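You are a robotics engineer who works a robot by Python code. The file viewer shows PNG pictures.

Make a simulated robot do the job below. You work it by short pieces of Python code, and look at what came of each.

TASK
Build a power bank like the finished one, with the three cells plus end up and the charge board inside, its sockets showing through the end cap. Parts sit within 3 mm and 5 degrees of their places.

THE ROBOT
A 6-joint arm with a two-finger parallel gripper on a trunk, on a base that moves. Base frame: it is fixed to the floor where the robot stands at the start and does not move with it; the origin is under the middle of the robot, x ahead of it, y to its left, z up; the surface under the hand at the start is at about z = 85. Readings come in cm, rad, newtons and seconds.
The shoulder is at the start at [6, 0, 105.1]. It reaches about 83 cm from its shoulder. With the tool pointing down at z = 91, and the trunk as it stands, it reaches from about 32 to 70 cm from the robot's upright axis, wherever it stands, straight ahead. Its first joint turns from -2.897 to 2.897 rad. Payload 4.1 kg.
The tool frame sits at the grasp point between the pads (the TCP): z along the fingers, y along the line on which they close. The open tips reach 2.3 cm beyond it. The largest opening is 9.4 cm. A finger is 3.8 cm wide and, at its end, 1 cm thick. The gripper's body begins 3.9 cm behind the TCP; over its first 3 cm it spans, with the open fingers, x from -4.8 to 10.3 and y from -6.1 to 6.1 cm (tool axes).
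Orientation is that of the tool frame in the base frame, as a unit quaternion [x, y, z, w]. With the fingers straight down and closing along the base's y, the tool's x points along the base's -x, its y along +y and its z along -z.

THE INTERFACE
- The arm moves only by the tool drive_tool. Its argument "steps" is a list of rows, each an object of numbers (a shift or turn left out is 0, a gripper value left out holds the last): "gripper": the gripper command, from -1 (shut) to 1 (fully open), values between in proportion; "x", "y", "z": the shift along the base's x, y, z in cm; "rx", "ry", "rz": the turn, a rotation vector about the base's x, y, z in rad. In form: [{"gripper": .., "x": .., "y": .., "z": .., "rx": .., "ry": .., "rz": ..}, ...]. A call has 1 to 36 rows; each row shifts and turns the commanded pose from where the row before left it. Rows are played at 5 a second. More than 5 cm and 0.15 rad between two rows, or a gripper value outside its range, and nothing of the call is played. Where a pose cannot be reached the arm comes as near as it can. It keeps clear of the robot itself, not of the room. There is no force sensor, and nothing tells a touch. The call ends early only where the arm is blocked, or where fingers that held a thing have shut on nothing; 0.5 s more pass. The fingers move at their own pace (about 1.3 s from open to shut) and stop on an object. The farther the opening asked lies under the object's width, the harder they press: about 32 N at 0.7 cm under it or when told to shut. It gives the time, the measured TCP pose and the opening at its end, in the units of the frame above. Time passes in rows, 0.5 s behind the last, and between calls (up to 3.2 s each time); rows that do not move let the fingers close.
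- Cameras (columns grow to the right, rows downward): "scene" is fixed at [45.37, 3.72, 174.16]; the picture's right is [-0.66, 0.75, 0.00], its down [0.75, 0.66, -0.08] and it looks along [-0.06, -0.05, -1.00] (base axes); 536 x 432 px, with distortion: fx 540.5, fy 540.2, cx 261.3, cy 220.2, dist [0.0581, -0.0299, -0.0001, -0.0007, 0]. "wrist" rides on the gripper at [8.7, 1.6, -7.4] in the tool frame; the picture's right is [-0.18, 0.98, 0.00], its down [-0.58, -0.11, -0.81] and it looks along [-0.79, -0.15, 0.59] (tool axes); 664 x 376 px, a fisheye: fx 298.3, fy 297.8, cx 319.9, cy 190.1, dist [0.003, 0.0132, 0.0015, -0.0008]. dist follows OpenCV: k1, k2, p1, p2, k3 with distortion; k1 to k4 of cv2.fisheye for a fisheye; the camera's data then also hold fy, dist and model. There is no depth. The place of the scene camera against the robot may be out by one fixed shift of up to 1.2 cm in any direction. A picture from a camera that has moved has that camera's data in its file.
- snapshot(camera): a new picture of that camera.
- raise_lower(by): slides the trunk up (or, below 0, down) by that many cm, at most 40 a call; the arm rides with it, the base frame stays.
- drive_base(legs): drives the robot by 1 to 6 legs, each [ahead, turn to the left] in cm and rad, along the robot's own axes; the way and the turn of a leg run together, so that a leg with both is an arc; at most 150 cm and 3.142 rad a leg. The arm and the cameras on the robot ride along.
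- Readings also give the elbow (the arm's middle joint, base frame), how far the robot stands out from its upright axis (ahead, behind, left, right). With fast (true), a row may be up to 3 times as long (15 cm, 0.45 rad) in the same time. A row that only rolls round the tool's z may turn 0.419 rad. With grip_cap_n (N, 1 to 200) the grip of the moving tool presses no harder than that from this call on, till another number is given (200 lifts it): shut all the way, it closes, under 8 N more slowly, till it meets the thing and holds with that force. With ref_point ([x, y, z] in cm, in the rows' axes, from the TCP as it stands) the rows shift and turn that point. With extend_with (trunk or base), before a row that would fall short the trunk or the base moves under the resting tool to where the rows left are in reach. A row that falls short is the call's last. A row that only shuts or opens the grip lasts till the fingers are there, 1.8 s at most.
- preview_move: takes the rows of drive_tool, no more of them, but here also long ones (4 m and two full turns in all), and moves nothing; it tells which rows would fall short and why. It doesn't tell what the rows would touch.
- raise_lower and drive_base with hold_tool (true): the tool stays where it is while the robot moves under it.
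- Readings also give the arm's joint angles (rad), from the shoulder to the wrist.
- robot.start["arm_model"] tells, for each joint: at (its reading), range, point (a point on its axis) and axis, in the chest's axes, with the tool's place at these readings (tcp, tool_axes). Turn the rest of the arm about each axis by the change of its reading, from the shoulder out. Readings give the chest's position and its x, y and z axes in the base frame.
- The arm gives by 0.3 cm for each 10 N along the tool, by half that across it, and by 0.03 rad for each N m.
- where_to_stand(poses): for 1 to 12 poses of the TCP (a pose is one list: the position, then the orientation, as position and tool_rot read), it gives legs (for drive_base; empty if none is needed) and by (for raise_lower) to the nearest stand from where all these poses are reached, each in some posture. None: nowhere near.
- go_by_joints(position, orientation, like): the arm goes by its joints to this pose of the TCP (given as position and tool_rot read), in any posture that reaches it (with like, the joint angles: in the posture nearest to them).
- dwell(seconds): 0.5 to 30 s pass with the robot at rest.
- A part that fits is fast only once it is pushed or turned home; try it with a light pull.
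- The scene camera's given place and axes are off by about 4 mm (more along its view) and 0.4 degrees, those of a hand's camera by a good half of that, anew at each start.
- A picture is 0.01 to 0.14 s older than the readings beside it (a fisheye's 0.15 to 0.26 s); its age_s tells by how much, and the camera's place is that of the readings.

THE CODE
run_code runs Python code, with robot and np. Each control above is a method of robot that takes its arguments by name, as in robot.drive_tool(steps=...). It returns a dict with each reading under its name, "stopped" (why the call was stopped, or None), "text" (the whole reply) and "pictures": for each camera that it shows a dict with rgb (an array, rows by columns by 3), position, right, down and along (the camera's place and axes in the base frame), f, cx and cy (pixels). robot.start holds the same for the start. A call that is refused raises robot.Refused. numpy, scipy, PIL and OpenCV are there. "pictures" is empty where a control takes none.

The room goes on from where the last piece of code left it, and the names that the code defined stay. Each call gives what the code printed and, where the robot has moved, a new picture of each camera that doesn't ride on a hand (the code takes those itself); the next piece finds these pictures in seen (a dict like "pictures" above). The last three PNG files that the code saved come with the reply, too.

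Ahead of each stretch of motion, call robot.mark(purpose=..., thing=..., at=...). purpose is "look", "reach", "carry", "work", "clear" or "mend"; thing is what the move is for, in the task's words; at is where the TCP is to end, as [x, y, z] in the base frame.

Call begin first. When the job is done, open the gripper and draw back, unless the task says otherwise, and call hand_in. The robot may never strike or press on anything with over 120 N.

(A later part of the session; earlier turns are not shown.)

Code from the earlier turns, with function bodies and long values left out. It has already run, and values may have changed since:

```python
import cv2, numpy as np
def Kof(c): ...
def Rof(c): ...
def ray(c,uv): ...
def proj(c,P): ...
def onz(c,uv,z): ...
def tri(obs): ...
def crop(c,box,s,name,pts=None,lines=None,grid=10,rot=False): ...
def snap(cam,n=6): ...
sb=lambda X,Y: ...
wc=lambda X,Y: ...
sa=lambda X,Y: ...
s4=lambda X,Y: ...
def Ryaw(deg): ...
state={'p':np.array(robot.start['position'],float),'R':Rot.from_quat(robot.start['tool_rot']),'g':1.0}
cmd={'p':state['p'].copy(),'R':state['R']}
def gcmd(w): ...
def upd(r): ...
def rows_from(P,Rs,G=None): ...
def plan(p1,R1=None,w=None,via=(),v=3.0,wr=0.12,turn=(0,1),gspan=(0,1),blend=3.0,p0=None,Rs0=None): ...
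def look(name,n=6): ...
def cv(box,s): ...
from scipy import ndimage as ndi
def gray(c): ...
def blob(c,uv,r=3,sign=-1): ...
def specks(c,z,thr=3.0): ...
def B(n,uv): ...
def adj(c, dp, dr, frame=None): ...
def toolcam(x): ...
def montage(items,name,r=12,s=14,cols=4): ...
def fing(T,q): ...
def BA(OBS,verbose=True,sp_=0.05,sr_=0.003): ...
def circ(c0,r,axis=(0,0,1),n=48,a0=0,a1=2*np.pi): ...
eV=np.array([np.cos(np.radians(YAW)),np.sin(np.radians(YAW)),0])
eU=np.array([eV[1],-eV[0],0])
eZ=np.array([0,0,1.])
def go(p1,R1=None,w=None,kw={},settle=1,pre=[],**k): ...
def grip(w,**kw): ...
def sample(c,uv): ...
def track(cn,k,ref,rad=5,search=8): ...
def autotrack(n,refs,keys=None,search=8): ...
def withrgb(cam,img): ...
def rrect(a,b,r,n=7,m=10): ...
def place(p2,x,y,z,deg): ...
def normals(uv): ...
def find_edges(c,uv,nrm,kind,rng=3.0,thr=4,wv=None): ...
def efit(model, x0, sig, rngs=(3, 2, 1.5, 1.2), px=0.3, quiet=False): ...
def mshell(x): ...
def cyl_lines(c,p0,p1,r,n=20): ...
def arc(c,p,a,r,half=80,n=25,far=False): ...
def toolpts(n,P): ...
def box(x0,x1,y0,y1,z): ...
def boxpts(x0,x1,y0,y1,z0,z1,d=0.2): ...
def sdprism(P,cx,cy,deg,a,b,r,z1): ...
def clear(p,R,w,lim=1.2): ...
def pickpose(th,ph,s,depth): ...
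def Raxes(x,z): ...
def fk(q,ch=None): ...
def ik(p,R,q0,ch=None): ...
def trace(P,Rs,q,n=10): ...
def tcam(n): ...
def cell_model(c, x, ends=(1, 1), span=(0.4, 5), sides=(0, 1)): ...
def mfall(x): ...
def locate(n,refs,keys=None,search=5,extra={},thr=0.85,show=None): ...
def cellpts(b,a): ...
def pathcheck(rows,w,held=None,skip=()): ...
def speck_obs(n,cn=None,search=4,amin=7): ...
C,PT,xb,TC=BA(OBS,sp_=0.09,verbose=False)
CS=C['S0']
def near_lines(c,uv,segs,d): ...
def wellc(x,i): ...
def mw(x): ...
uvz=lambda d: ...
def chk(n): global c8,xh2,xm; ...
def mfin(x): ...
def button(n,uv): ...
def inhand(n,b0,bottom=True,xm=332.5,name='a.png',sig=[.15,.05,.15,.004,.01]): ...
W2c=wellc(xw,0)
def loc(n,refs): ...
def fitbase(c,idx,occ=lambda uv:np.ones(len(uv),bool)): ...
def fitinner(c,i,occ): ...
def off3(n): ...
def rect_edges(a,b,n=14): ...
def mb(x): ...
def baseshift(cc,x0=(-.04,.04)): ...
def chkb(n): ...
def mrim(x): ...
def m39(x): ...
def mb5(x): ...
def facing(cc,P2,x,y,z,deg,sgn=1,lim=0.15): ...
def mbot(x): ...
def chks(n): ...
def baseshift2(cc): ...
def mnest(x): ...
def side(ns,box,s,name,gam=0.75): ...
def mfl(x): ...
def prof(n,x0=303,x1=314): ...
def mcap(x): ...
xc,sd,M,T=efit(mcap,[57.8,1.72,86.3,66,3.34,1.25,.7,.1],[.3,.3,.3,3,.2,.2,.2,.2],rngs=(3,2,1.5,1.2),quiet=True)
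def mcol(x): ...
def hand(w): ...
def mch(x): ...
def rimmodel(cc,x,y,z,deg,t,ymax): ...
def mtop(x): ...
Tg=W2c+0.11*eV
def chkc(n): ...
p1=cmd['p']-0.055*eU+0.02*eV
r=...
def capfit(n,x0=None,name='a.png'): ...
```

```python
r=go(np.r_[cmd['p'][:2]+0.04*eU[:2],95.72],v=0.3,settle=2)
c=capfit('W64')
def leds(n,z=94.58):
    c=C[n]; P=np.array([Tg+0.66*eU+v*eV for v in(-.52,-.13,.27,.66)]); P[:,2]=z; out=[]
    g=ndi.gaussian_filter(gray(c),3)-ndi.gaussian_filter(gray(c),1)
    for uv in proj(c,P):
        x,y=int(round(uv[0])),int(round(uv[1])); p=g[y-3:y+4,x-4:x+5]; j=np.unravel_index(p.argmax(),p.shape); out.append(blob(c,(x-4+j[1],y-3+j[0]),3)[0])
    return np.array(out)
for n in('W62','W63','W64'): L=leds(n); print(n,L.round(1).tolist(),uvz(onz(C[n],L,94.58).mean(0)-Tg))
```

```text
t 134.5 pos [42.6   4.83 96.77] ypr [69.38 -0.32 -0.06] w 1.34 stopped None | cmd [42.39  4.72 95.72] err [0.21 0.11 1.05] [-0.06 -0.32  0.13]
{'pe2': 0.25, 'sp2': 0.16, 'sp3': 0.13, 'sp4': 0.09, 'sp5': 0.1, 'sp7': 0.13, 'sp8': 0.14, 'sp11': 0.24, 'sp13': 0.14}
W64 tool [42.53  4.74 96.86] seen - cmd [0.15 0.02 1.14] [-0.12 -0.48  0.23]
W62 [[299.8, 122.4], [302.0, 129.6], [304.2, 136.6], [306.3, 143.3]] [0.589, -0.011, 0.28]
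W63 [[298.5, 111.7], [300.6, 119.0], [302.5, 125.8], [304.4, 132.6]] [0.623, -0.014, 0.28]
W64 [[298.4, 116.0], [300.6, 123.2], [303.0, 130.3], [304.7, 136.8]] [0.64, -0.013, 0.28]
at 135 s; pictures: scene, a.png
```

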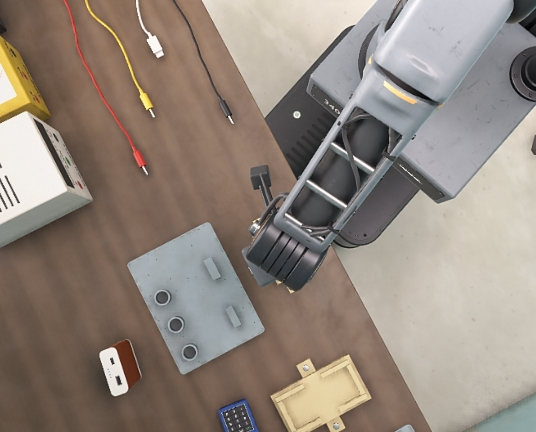

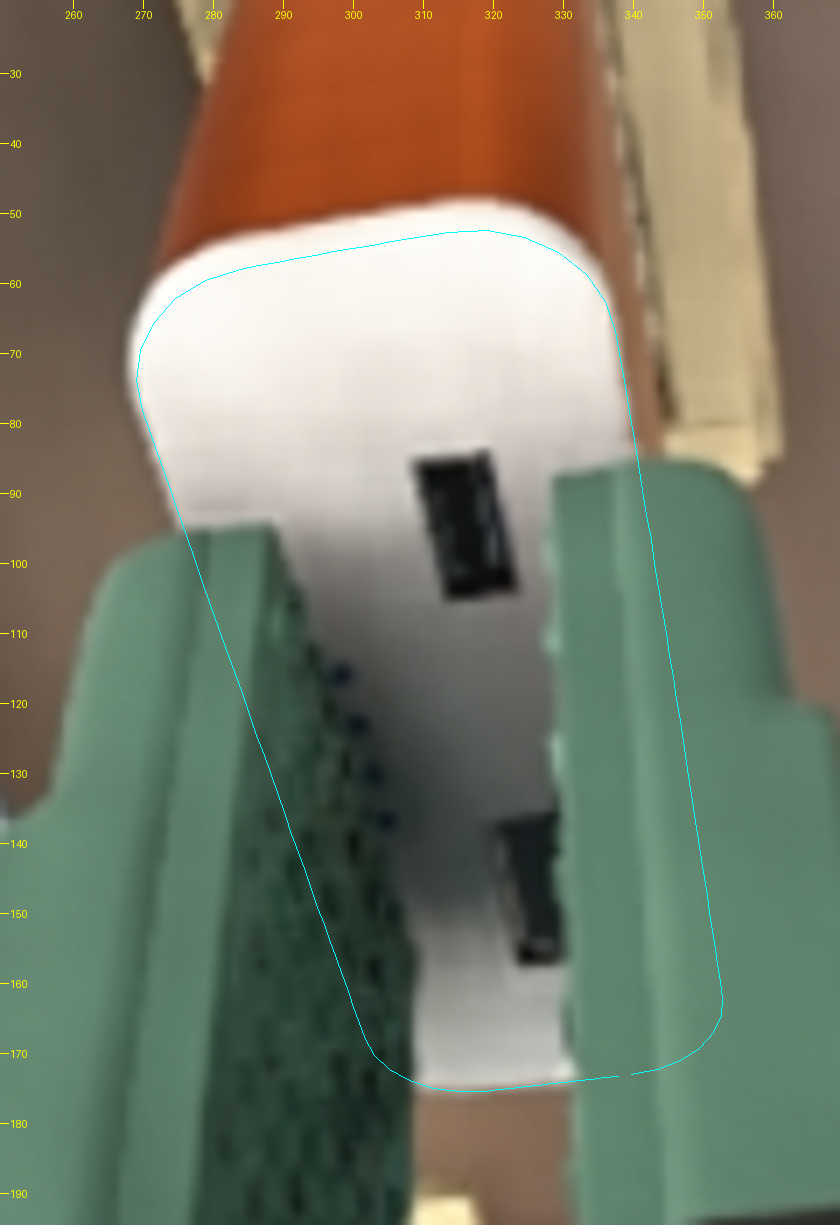

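```python
robot.mark(purpose='work',thing='end cap',at=[float(cmd['p'][0]),float(cmd['p'][1]),96.9])
dx=-0.02*eU
rows=[dict(z=0.5),dict(z=0.6),dict(z=0.5),dict(gripper=gcmd(3.1)),dict(x=float(dx[0]),y=float(dx[1]),z=-0.35),dict(z=-0.32),dict(z=0.),dict(z=0.),dict(z=0.)]
r=robot.drive_tool(steps=rows); cmd['p']=cmd['p']+dx+[0,0,0.93]; state['g']=gcmd(3.1); upd(r)
c=capfit('W65')
if 96.5<c['vp'][2]<96.74:
    r=grip(0,grip_cap_n=16)
    c=capfit('W66')
    r=go(cmd['p']+0.42*eZ,v=0.15,settle=3)
    c=capfit('W67')
    side(['W66','W67'],(255,0,365,200),6,'b.png',0.7)
```

```text
t 137.0 pos [42.38  4.73 96.63] ypr [69.38  0.03 -0.16] w 3.13 stopped None | cmd [42.37  4.73 96.65] err [ 0.01  0.   -0.02] [-0.16  0.03  0.13]
{'pe2': 0.3, 'sp2': 0.1, 'sp3': 0.23, 'sp4': 0.14, 'sp5': 0.18, 'sp7': 0.09, 'sp11': 0.21, 'sp13': 0.11}
W65 tool [42.57  4.76 96.63] seen - cmd [ 0.21  0.03 -0.02] [-0.16 -0.08  0.23]
t 138.0 pos [42.38  4.73 96.63] ypr [69.38  0.03 -0.16] w 2.48 stopped None | cmd [42.37  4.73 96.65] err [ 0.01  0.   -0.02] [-0.16  0.03  0.13]
{'pe2': 0.3, 'sp2': 0.1, 'sp3': 0.26, 'sp4': 0.13, 'sp5': 0.16, 'sp7': 0.06, 'sp11': 0.2, 'sp13': 0.12}
W66 tool [42.57  4.76 96.64] seen - cmd [ 0.21  0.03 -0.01] [-0.18 -0.09  0.23]
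t 139.7 pos [42.52  4.84 96.95] ypr [69.38  0.03 -0.16] w 2.47 stopped None | cmd [42.37  4.73 97.07] err [ 0.15  0.11 -0.12] [-0.16  0.03  0.13]
{'pe2': 0.25, 'sp2': 0.1, 'sp3': 0.12, 'sp4': 0.01, 'sp5': 0.1, 'sp7': 0.12, 'sp11': 0.23, 'sp13': 0.14}
W67 tool [42.55  4.78 96.95] seen - cmd [ 0.18  0.05 -0.12] [-0.2  -0.07  0.23]
at 140 s; pictures: scene, a.png, b.png
```

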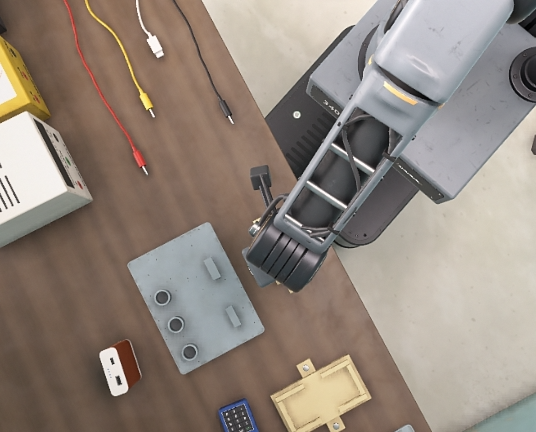

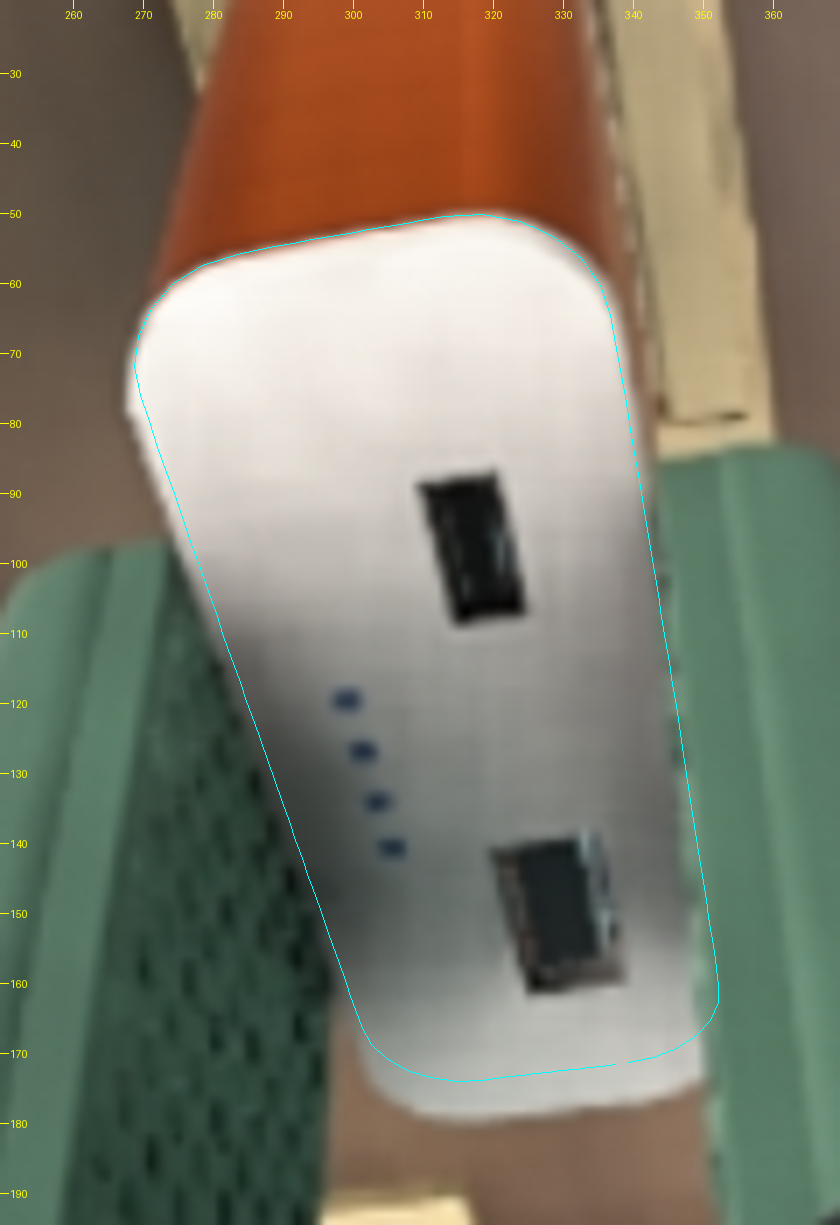

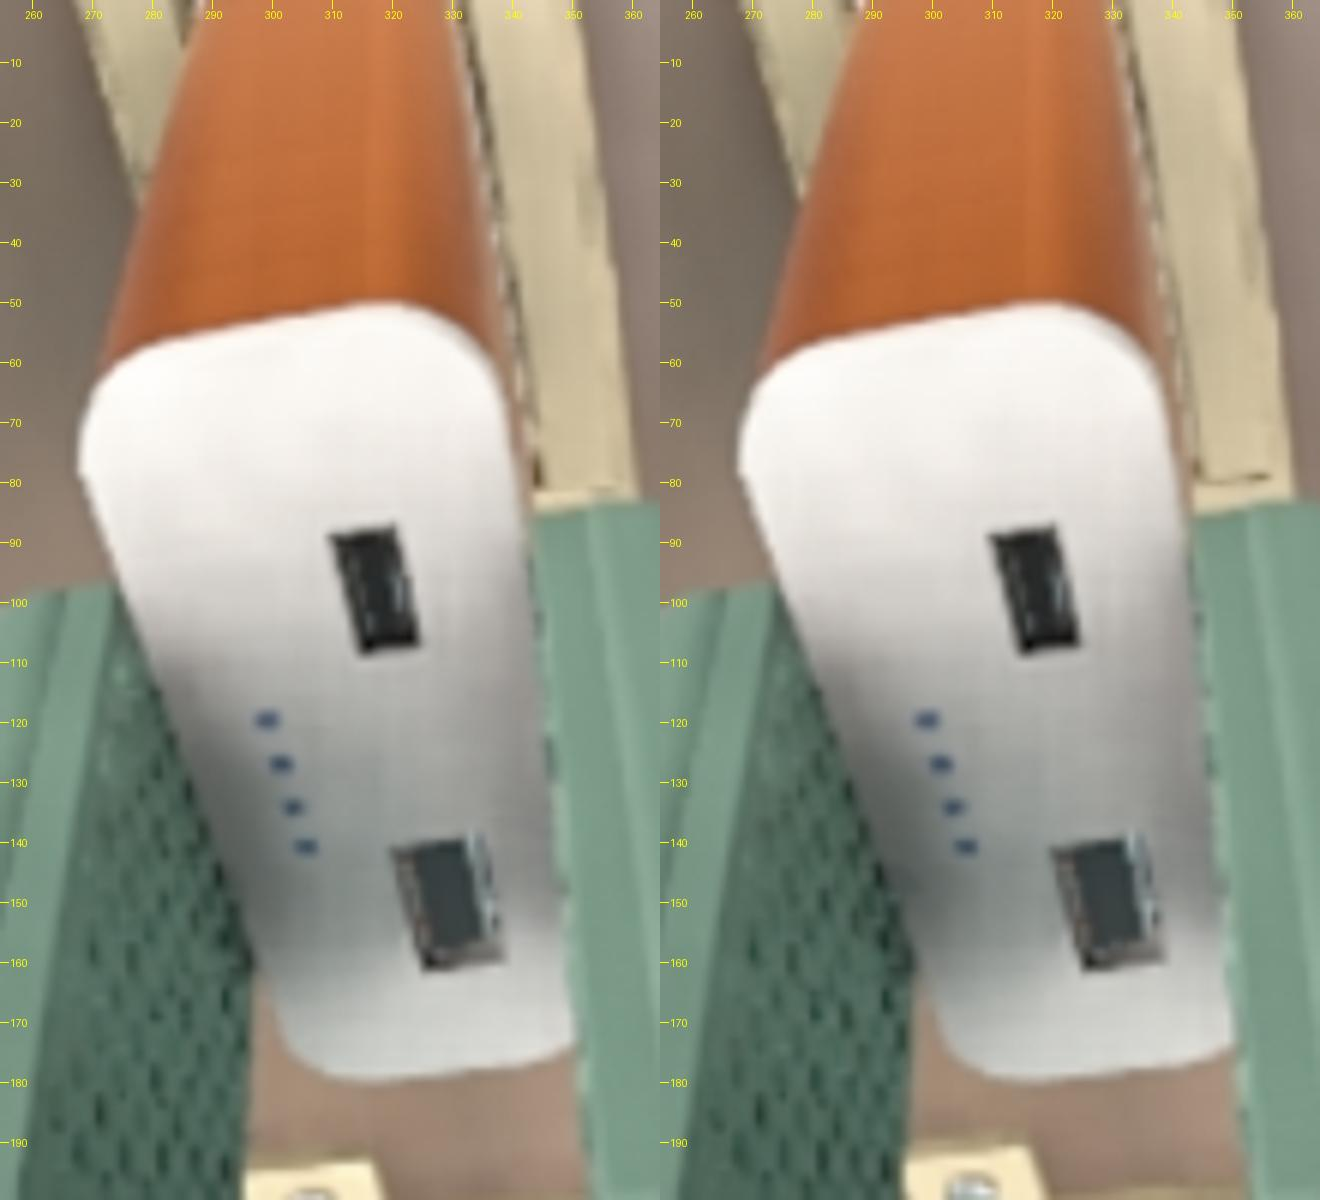

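```python
robot.mark(purpose='carry',thing='power bank',at=[float(cmd['p'][0]),float(cmd['p'][1]),96.6])
r=go(cmd['p']-0.52*eZ,v=0.2,settle=1)
end=np.array([37.5,-7.5,106.0])
robot.mark(purpose='clear',thing='power bank',at=[float(x) for x in end])
r=grip(4.2,grip_cap_n=200)
r=go(end,w=9.4,via=[cmd['p']+[0,0,6]],blend=3,v=2.6,gspan=(.1,.8),settle=2)
look('W68',8); c=loc('W68',['W7','W6','W2']); S6=withrgb(CS,snap('scene',8))
def mfin(x):
    M=[]
    for cc in(S6,c):
        P,mk=facing(cc,rrect(*xc[4:7]),*x[:4],sgn=-1,lim=0.05 if cc is c else -2); M.append(dict(c=cc,uv=proj(cc,P),kind='edge',mask=lambda uv,mk=mk:mk))
    return M
xe,sd,M,T=efit(mfin,[Tg[0],Tg[1],94.58,69.2],[.3,.3,.3,3],rngs=(2,1.5,1.2)); print('cap',xe,uvz(xe[:3]-W2c))
crop(S6,(85,205,325,405),5,'a.png'); crop(c,(0,0,664,376),2,'b.png',grid=50)
uv=proj(c,np.r_[Tg[:2],90])[0].astype(int); crop(c,(uv[0]-50,max(0,uv[1]-65),uv[0]+50,uv[1]+75),8,'c.png',rot=True)
```

```text
t 141.0 pos [42.51  4.85 96.59] ypr [69.38  0.03 -0.16] w 2.47 stopped None | cmd [42.37  4.73 96.55] err [0.14 0.12 0.04] [-0.16  0.03  0.13]
t 142.0 pos [42.4   4.93 96.39] ypr [69.38  0.03 -0.16] w 4.14 stopped None | cmd [42.37  4.73 96.55] err [ 0.03  0.2  -0.16] [-0.16  0.03  0.13]
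t 144.7 pos [ 37.5   -7.47 105.83] ypr [69.48  0.03 -0.16] w 9.39 stopped None | cmd [ 37.5  -7.5 106. ] err [ 0.    0.03 -0.17] [-0.16  0.03  0.23]
{'pe2': 0.14, 'pc1': 0.24, 'earC': 0.13, 'earD': 0.44, 'sp1': 0.15, 'sp3': 0.12, 'sp4': 0.09, 'sp8': 0.21, 'sp13': 0.38, 'sp14': 0.24}
W68 tool [ 37.59  -7.52 105.81] seen - cmd [ 0.09 -0.02 -0.19] [-0.02 -0.09  0.44]
n/med [(108, 0.17), (54, 0.19)]
cap [42.54  4.55 94.67 69.28] [0.035, 0.003, 6.39]
at 145 s; pictures: scene, a.png, b.png, c.png
```

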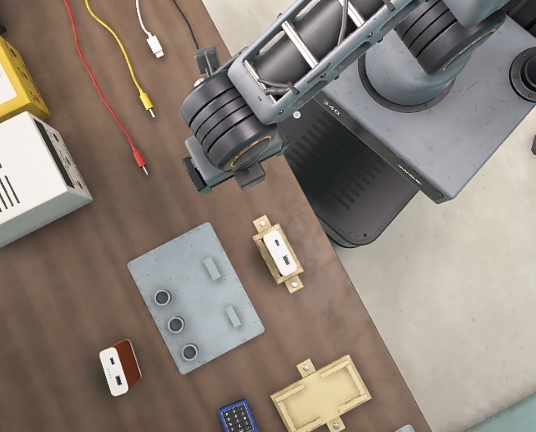

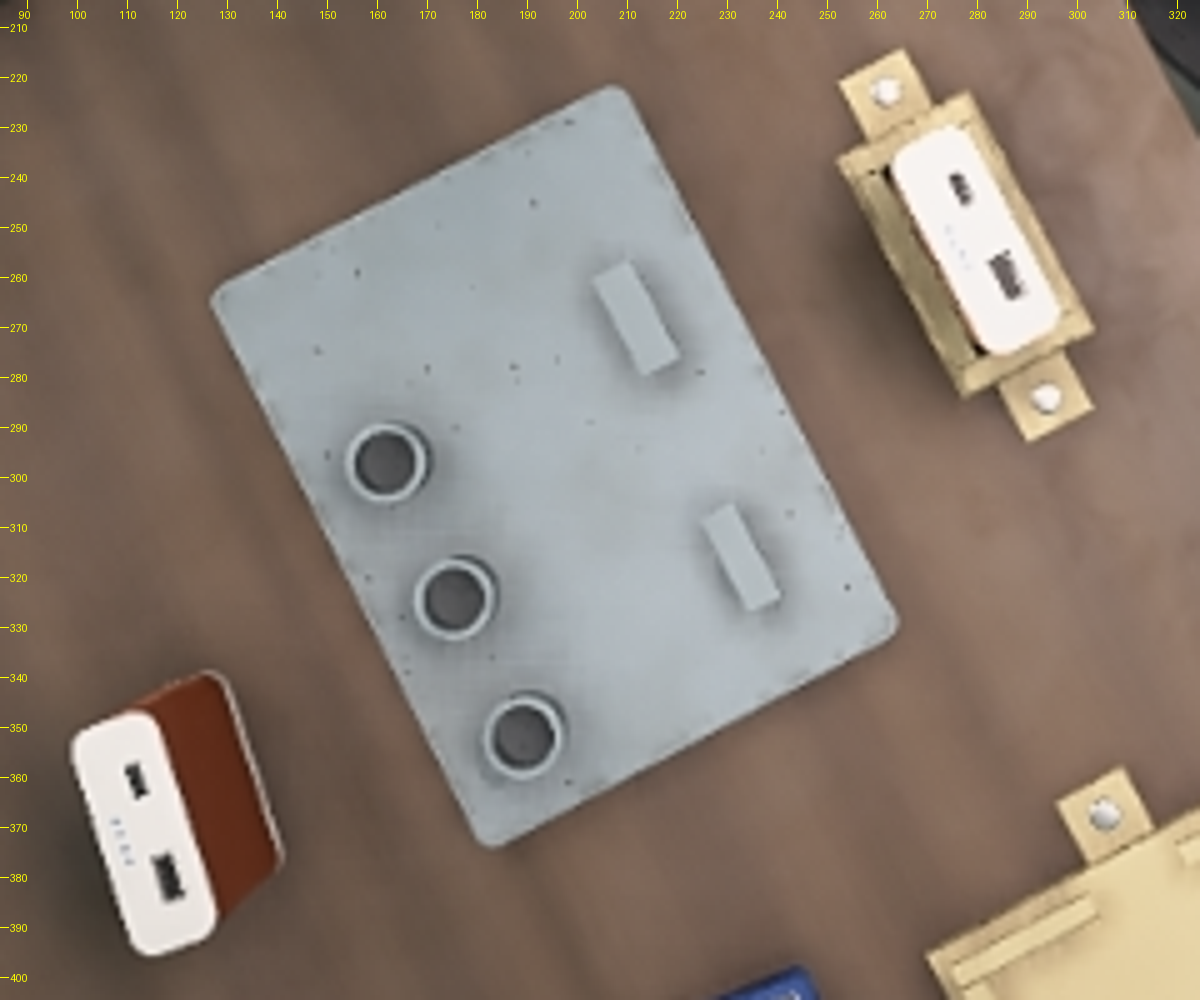

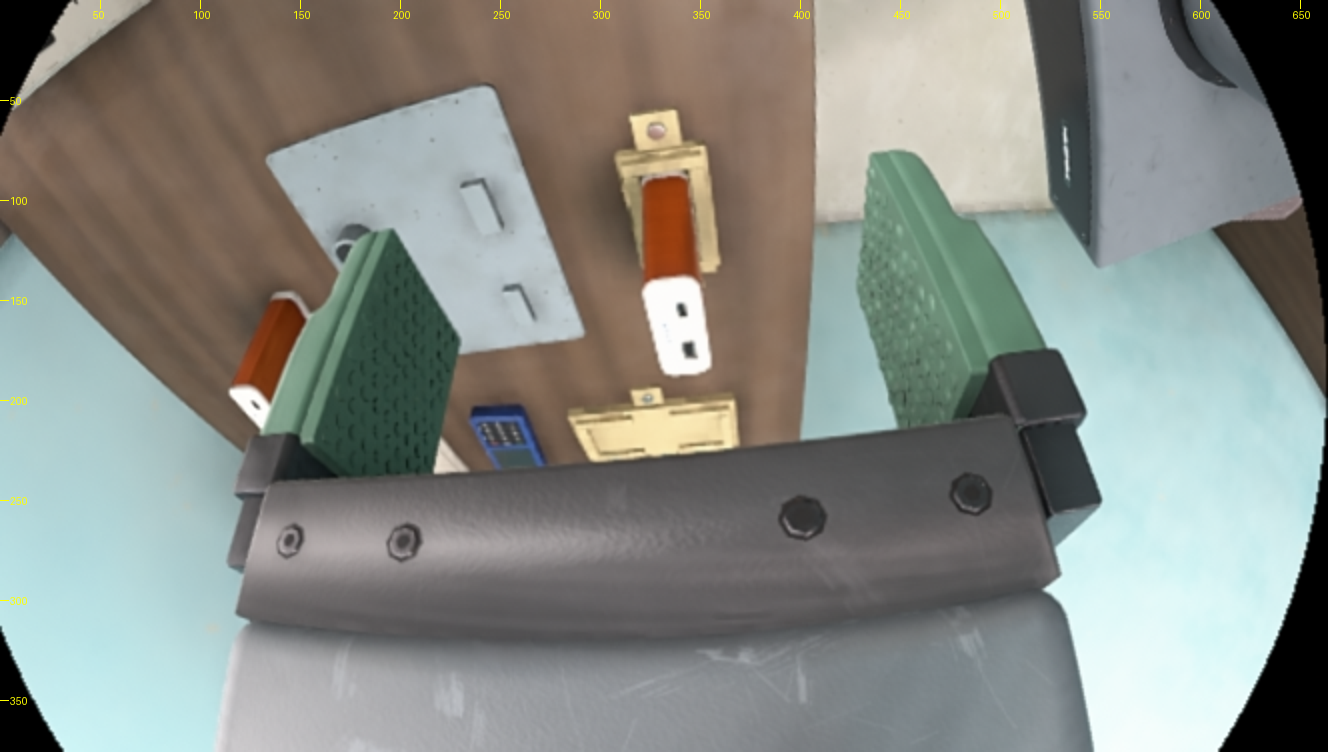

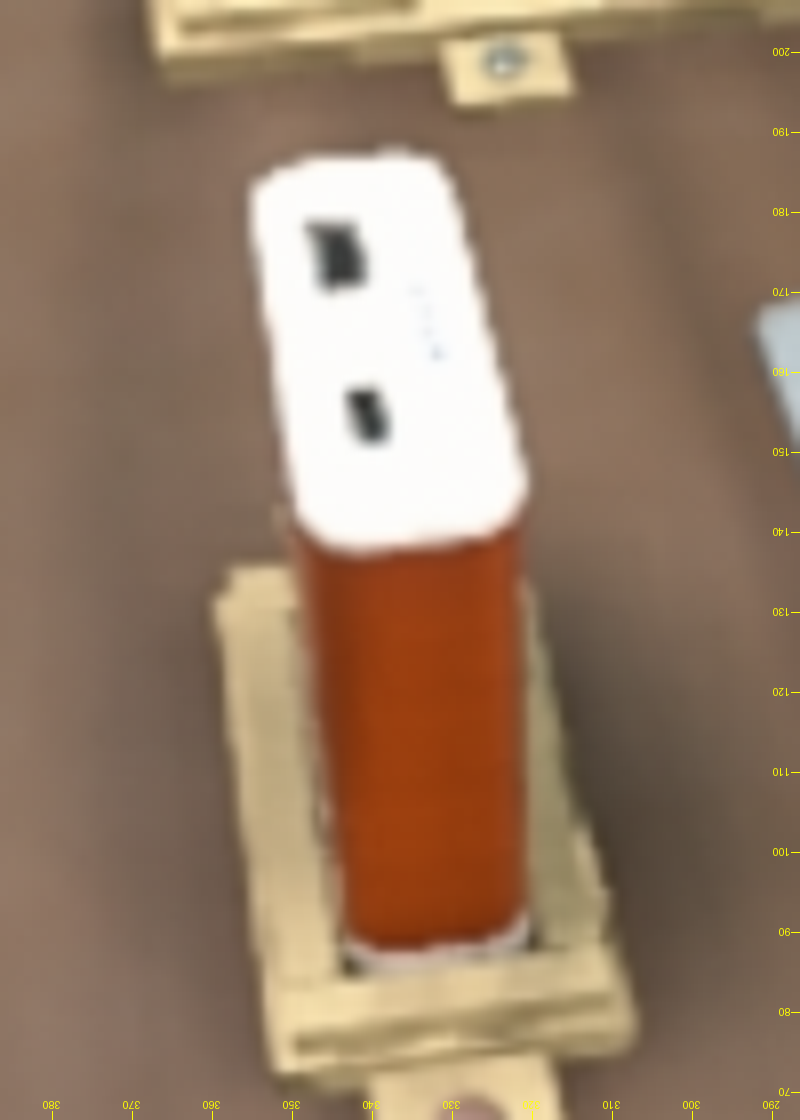

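Request:
hand_in()

```text
Handed in.
```

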